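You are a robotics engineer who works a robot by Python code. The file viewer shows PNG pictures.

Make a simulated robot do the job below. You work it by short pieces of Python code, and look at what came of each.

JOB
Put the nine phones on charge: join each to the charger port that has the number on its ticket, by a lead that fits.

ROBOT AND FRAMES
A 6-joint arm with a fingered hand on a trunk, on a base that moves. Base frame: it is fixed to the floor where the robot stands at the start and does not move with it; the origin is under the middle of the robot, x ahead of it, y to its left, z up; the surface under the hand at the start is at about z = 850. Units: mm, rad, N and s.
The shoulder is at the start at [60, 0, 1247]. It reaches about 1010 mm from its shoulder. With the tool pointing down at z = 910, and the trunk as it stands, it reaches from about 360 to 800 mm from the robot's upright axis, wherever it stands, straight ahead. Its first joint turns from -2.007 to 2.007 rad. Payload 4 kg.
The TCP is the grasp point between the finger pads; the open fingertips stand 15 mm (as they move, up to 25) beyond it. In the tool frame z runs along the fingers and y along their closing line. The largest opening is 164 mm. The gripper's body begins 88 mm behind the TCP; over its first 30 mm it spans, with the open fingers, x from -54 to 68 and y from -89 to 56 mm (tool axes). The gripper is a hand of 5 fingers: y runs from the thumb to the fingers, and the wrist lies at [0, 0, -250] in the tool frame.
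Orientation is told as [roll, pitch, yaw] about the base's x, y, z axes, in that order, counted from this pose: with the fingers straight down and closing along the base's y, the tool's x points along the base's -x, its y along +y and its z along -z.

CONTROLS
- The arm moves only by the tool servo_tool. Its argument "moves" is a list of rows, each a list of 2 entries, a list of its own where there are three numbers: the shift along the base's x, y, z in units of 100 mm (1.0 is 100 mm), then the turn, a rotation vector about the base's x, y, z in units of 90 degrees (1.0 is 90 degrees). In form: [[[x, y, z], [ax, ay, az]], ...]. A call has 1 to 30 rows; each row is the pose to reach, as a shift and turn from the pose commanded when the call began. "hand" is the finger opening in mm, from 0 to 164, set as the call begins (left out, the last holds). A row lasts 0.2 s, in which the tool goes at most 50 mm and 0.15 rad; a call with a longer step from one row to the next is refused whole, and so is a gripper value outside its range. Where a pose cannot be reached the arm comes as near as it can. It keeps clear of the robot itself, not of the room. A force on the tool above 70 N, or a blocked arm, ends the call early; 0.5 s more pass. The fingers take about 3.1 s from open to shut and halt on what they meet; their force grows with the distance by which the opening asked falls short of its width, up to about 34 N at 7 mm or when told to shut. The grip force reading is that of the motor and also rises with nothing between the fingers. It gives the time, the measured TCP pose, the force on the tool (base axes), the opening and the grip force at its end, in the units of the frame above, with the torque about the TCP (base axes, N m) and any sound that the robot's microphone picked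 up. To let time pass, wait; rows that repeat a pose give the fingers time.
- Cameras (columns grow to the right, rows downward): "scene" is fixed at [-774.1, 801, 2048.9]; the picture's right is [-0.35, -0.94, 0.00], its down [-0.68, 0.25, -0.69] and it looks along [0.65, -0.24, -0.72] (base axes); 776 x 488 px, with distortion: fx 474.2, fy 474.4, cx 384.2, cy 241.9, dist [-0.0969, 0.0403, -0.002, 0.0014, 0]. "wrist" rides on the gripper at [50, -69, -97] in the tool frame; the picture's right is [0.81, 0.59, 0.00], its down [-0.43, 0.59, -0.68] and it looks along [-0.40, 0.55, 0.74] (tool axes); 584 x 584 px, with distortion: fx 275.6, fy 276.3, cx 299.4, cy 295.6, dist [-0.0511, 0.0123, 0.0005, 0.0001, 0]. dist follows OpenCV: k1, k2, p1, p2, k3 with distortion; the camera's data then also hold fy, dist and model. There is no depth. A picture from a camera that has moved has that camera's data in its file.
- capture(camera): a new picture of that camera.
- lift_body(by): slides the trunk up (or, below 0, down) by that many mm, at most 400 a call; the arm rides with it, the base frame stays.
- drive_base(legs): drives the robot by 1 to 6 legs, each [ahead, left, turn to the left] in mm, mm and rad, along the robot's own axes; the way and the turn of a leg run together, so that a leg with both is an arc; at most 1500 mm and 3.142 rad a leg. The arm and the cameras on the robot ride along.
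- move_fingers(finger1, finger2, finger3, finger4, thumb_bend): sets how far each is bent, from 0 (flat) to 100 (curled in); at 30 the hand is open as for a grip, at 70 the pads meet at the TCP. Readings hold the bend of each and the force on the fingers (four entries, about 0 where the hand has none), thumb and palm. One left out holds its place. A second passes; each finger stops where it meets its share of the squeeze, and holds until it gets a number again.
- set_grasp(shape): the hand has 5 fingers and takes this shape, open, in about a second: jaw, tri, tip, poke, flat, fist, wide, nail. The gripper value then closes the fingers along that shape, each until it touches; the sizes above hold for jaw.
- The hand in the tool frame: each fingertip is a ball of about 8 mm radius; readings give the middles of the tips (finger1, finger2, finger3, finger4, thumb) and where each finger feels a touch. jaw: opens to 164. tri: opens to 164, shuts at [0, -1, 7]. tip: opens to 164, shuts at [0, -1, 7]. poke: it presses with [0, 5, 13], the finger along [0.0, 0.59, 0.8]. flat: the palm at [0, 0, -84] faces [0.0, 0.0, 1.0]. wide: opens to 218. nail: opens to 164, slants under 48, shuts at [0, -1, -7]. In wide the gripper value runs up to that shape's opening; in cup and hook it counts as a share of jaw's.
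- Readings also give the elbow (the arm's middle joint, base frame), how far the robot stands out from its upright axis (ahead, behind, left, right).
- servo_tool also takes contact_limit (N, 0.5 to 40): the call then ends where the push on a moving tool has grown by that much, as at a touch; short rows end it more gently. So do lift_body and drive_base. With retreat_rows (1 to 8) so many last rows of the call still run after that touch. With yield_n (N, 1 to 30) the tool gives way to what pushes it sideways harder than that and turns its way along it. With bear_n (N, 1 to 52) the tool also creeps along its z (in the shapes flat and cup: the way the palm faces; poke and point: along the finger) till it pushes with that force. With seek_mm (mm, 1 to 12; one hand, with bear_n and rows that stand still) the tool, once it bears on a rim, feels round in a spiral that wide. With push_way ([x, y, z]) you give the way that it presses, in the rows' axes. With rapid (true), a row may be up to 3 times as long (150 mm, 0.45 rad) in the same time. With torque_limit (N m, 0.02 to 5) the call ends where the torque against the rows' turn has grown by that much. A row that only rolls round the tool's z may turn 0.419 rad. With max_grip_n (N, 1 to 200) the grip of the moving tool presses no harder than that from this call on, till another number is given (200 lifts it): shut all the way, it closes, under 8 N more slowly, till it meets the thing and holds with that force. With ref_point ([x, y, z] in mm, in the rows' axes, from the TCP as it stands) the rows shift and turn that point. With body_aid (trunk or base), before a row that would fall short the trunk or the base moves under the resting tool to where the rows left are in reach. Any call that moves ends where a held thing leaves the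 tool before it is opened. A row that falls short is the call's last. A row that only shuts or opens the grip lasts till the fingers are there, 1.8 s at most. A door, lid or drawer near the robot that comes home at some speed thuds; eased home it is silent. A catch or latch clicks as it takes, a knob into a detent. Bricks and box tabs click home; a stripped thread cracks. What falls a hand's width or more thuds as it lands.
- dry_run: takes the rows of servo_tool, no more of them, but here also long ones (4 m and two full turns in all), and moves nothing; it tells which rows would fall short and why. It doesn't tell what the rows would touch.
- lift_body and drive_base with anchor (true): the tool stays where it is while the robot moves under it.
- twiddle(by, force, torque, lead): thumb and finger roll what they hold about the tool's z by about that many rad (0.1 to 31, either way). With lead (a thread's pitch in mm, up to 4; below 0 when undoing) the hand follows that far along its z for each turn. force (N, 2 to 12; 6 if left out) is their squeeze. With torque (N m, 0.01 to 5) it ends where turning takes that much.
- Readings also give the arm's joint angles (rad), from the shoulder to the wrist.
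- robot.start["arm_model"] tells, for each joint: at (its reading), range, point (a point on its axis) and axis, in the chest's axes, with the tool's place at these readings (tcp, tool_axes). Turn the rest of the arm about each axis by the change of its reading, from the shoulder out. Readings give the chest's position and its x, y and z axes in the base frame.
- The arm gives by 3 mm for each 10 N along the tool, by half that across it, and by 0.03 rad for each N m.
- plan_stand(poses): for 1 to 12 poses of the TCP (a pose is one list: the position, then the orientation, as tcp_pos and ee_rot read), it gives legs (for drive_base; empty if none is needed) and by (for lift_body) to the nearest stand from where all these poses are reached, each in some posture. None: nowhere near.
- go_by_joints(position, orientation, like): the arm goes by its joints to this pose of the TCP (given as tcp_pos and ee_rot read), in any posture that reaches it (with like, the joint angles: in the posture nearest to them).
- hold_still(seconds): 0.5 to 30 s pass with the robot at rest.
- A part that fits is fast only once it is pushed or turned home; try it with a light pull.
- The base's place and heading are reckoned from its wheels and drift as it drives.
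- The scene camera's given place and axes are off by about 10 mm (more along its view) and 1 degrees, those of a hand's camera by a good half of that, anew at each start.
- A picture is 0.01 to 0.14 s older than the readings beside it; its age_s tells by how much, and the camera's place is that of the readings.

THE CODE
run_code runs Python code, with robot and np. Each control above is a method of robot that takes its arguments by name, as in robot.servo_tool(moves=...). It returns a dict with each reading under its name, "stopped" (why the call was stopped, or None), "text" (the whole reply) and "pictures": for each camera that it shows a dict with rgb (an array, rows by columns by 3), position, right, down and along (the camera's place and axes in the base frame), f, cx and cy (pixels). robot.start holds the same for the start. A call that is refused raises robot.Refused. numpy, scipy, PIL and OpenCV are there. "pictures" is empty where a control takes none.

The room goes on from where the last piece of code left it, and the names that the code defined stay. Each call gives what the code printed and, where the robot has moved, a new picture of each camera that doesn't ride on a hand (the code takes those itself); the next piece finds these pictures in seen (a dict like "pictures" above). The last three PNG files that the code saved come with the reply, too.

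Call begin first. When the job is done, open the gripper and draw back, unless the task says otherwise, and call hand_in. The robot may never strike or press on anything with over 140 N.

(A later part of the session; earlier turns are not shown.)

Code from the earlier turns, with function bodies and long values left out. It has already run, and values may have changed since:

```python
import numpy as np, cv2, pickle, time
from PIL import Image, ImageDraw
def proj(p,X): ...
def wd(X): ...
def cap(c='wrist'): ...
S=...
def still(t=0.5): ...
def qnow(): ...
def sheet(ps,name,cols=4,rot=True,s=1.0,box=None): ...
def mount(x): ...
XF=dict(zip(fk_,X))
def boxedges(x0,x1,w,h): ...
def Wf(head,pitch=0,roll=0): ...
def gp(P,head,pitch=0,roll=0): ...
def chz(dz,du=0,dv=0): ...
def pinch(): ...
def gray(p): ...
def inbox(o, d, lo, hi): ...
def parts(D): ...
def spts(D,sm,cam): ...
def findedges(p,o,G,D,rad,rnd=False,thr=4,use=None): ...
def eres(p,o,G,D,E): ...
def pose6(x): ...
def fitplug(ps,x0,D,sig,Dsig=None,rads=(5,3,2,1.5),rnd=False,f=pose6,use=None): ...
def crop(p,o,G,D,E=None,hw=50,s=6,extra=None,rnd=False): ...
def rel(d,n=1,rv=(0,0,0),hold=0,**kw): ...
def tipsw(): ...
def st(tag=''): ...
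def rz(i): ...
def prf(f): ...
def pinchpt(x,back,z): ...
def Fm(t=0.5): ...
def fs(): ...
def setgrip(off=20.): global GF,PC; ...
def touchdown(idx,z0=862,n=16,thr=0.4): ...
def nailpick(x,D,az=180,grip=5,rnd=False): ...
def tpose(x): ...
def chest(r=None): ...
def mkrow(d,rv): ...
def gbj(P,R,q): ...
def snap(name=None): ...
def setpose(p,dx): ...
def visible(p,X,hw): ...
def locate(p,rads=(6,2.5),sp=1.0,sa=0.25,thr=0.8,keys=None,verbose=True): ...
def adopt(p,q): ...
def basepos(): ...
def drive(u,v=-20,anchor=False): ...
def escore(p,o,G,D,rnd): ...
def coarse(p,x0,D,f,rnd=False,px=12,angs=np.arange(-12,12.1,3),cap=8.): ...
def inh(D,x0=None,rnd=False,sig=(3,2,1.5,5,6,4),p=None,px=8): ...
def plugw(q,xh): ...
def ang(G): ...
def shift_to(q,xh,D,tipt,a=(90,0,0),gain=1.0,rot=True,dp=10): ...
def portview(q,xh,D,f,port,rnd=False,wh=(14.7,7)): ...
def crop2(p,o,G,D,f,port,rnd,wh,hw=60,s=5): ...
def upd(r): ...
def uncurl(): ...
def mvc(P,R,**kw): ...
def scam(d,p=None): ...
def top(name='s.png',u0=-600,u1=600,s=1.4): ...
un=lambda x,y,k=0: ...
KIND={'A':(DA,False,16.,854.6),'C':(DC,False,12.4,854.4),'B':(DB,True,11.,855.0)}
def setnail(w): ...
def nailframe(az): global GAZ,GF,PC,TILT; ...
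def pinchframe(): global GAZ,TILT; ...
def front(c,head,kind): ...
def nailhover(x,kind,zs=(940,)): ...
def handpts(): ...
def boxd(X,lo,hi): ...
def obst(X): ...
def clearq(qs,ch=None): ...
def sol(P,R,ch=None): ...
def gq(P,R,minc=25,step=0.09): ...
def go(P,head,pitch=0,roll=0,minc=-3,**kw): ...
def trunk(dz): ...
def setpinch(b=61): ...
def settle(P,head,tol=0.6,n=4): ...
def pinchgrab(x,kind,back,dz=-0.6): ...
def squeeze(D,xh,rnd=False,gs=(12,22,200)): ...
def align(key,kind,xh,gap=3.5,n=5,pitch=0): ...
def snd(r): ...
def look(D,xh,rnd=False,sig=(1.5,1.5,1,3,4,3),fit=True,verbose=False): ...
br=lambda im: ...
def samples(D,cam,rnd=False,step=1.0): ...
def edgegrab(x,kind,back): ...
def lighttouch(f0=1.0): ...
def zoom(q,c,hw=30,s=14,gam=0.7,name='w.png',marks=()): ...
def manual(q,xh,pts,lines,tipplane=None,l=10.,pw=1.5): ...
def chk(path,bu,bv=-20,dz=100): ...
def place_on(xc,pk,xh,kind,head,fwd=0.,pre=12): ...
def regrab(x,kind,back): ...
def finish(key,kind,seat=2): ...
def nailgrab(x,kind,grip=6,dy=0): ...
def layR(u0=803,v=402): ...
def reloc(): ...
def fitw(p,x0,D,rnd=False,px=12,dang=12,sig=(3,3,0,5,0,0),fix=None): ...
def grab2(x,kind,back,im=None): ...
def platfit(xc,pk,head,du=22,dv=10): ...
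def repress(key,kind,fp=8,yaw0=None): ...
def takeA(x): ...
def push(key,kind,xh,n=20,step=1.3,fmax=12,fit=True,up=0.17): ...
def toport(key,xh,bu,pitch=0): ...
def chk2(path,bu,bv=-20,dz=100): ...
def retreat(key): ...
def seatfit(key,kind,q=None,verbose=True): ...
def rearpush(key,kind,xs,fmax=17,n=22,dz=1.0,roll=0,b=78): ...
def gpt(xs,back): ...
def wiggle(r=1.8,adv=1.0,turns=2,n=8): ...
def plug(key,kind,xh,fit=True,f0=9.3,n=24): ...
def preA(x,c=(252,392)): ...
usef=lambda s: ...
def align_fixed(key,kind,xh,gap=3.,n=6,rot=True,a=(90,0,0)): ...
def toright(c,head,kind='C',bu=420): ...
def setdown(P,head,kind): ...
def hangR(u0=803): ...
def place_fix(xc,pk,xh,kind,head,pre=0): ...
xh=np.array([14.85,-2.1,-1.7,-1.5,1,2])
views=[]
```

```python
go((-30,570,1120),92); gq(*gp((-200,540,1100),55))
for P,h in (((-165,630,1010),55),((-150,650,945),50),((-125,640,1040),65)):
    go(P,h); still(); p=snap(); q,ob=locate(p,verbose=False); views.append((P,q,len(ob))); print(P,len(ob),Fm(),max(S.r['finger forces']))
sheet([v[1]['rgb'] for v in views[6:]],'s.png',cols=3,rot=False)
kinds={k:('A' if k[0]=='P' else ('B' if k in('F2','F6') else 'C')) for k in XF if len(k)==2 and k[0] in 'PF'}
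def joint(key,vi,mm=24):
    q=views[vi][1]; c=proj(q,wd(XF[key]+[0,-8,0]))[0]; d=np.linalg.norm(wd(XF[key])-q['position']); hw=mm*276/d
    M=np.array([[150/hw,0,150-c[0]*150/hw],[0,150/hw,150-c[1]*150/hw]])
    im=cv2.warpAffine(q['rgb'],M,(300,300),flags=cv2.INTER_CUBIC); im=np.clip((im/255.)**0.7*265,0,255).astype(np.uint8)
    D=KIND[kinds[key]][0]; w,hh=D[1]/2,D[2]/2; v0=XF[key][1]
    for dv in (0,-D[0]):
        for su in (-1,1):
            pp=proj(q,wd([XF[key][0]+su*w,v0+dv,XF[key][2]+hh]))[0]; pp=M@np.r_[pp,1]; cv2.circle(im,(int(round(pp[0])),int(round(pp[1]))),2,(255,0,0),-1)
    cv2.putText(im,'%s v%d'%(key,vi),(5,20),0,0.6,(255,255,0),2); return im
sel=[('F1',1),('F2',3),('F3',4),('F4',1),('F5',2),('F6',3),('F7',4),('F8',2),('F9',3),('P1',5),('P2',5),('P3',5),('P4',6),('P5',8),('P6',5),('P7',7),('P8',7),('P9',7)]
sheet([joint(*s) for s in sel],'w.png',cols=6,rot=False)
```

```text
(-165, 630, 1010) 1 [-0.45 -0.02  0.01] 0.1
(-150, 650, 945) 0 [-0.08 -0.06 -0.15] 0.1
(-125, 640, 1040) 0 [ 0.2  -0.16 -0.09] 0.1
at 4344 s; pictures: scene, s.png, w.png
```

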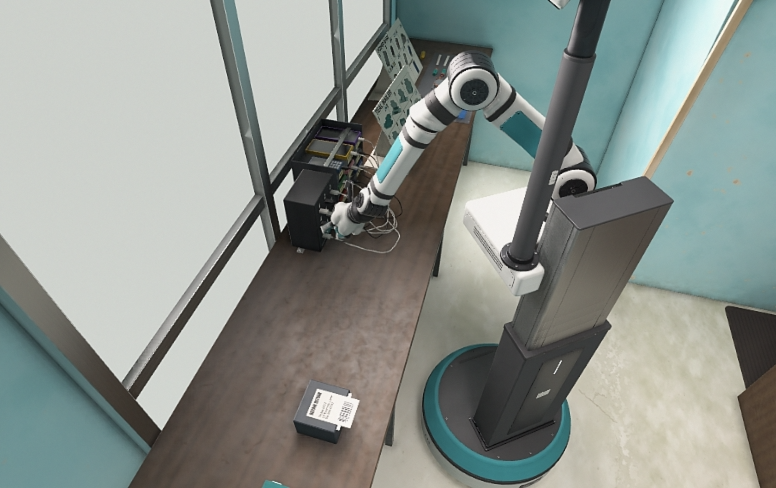

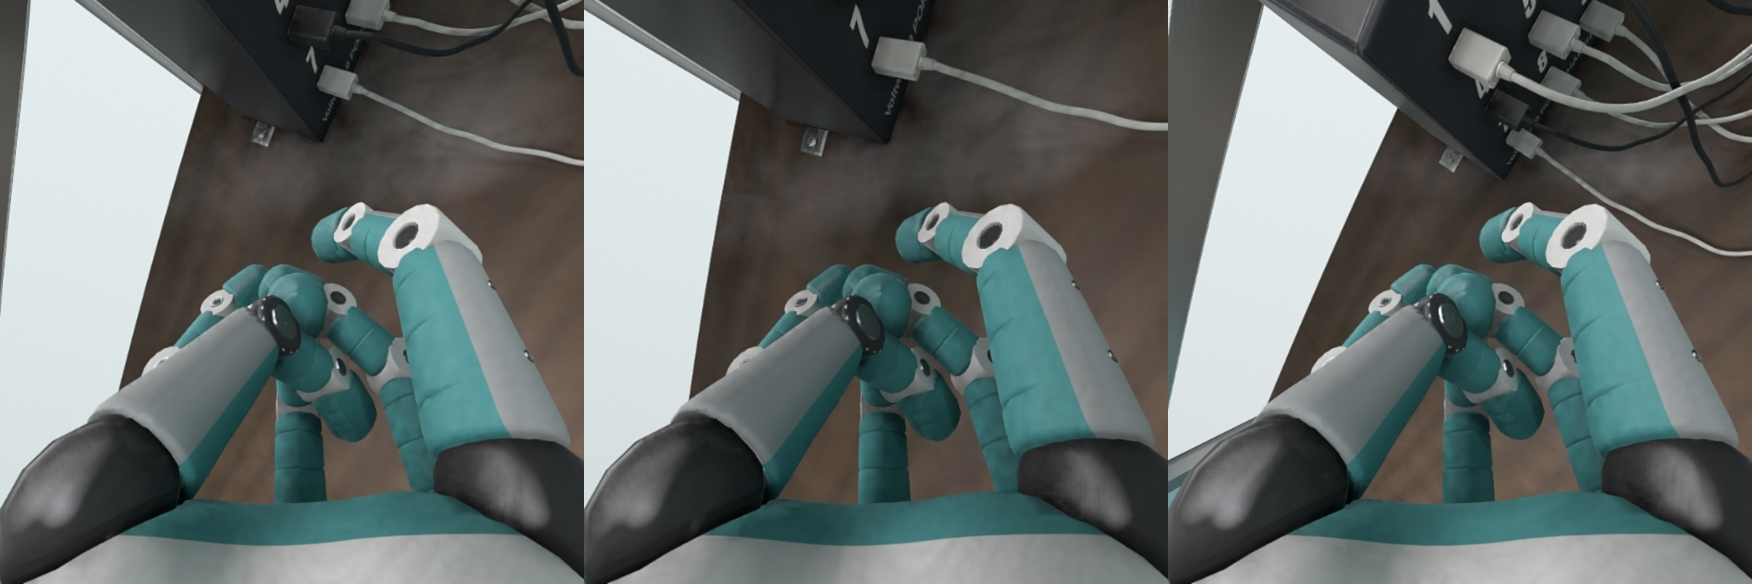

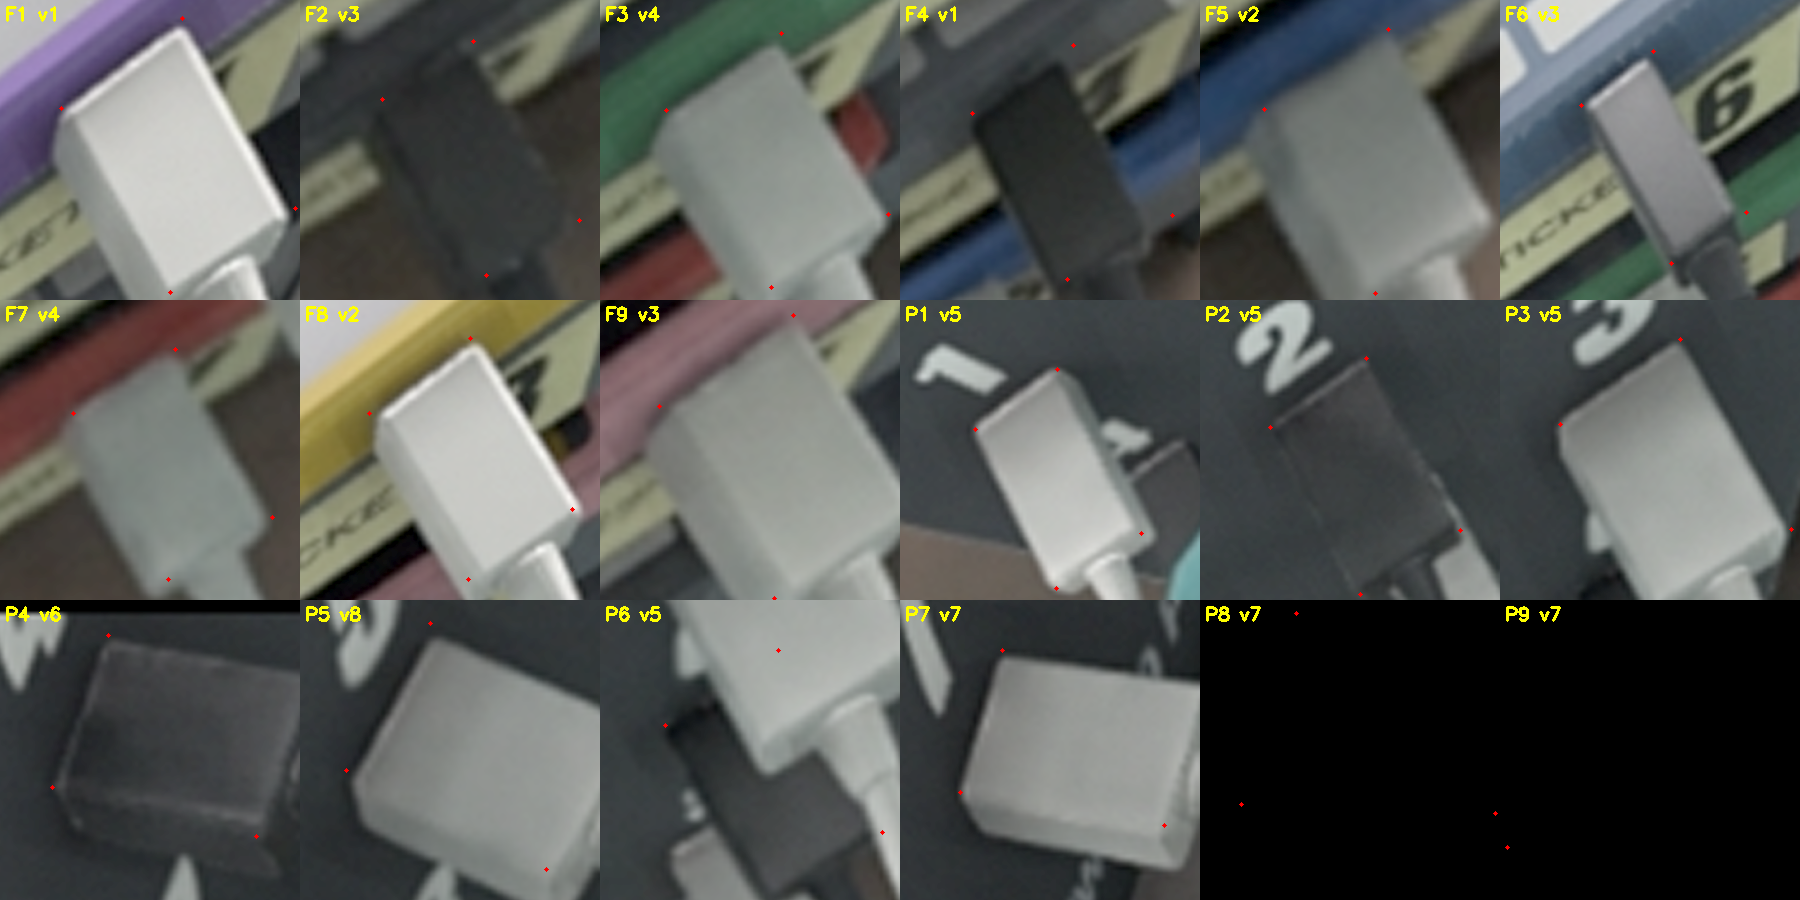

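```python
sheet([joint(*s,mm=30) for s in [('P8',8),('P9',8),('P9',3),('P6',3),('F2',2),('F4',0)]],'w.png',cols=6,rot=False)
go((-170,590,1080),60); go((-230,500,1150),55)
rel((0,0,0),1,max_grip_n=200); uncurl(); upd(robot.set_grasp(shape='jaw')); rel((0,0,0),1,hold=5,hand=164); print(S.r['bend'],S.r['grip_width'],clearq([qnow()]))
nailframe(180); gq(*gp((-300,380,1180),0)); still(3); print(pinch(),clearq([qnow()]))
p=cap('scene'); a=robot.start['pictures']['scene']['rgb']
Image.fromarray(np.vstack([cv2.resize(a[:, 100:560],(920,976)),])).save('s0.png') if False else None
Image.fromarray(np.hstack([cv2.resize(i[:,120:520],(800,976),interpolation=cv2.INTER_CUBIC) for i in (a,p['rgb'])])).save('s.png')
```

```text
[30.0, 30.0, 30.0, 30.0, 30.0] 163.6 {'rack': 233.0, 'sign': 606.0, 'printer': 302.0, 'table': 242.0, 'window': 330.0}
[-301.17  380.54 1178.7 ] {'rack': 317.0, 'sign': 702.0, 'printer': 293.0, 'table': 305.0, 'window': 437.0}
at 4367 s; pictures: scene, w.png, s.png
```

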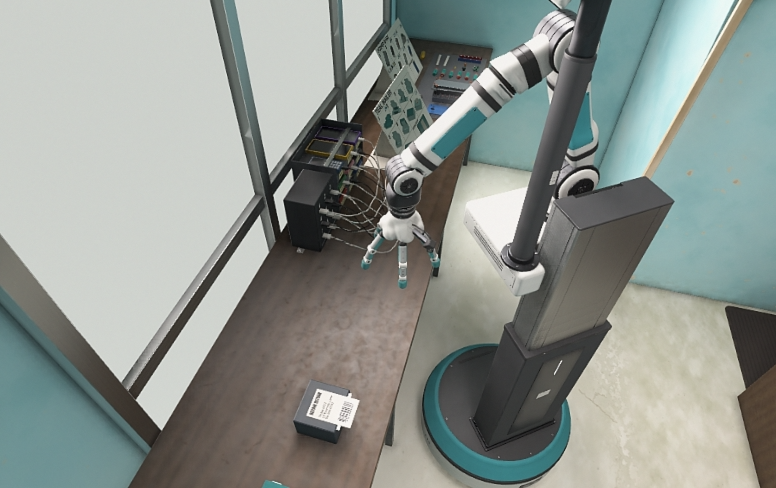

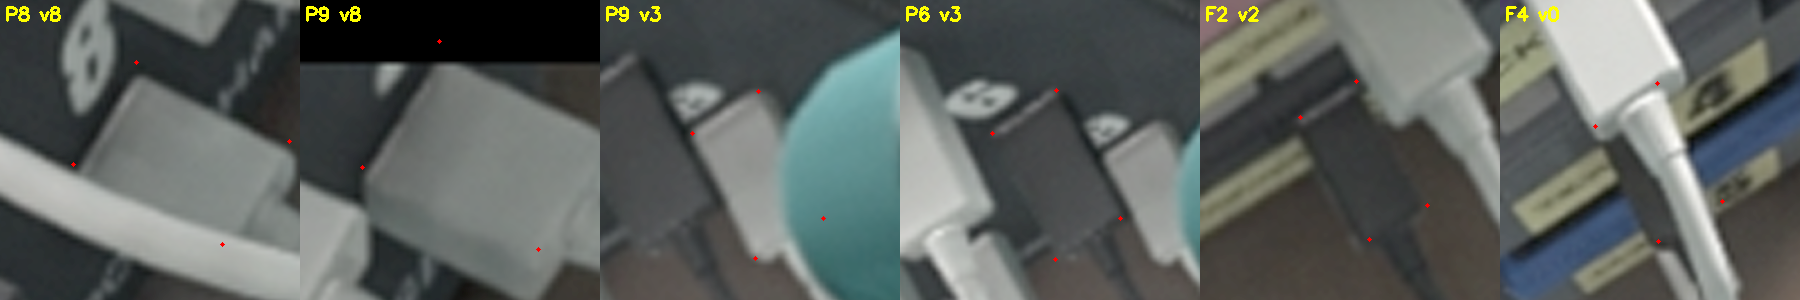

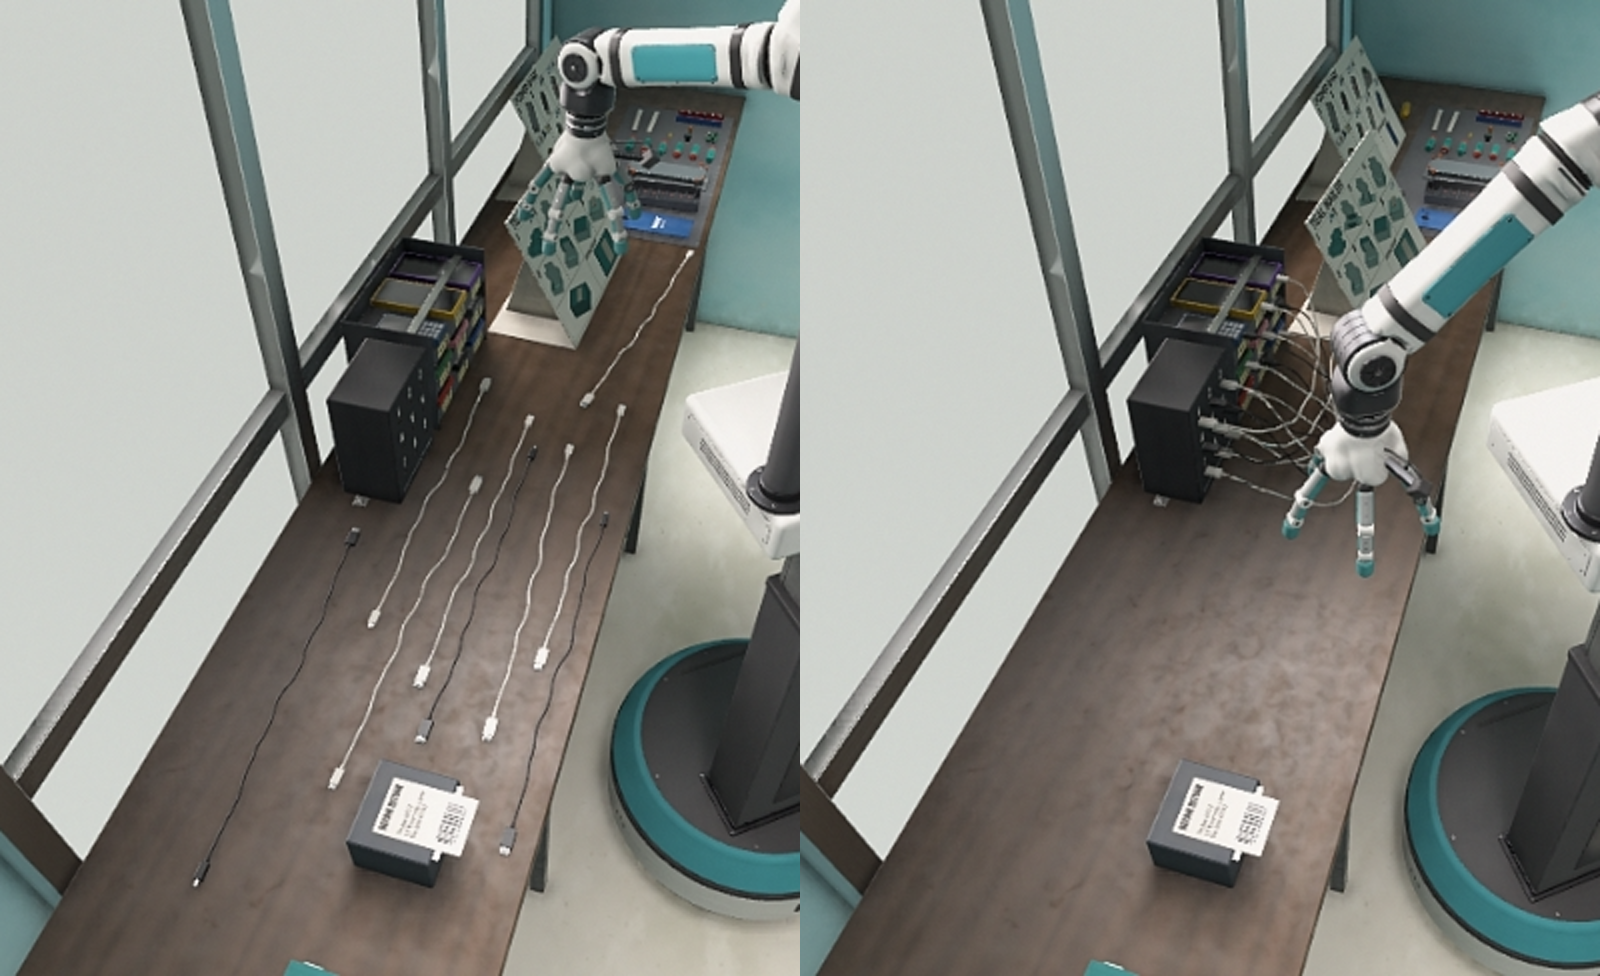

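Request:
hand_in()

```text
Handed in.
```

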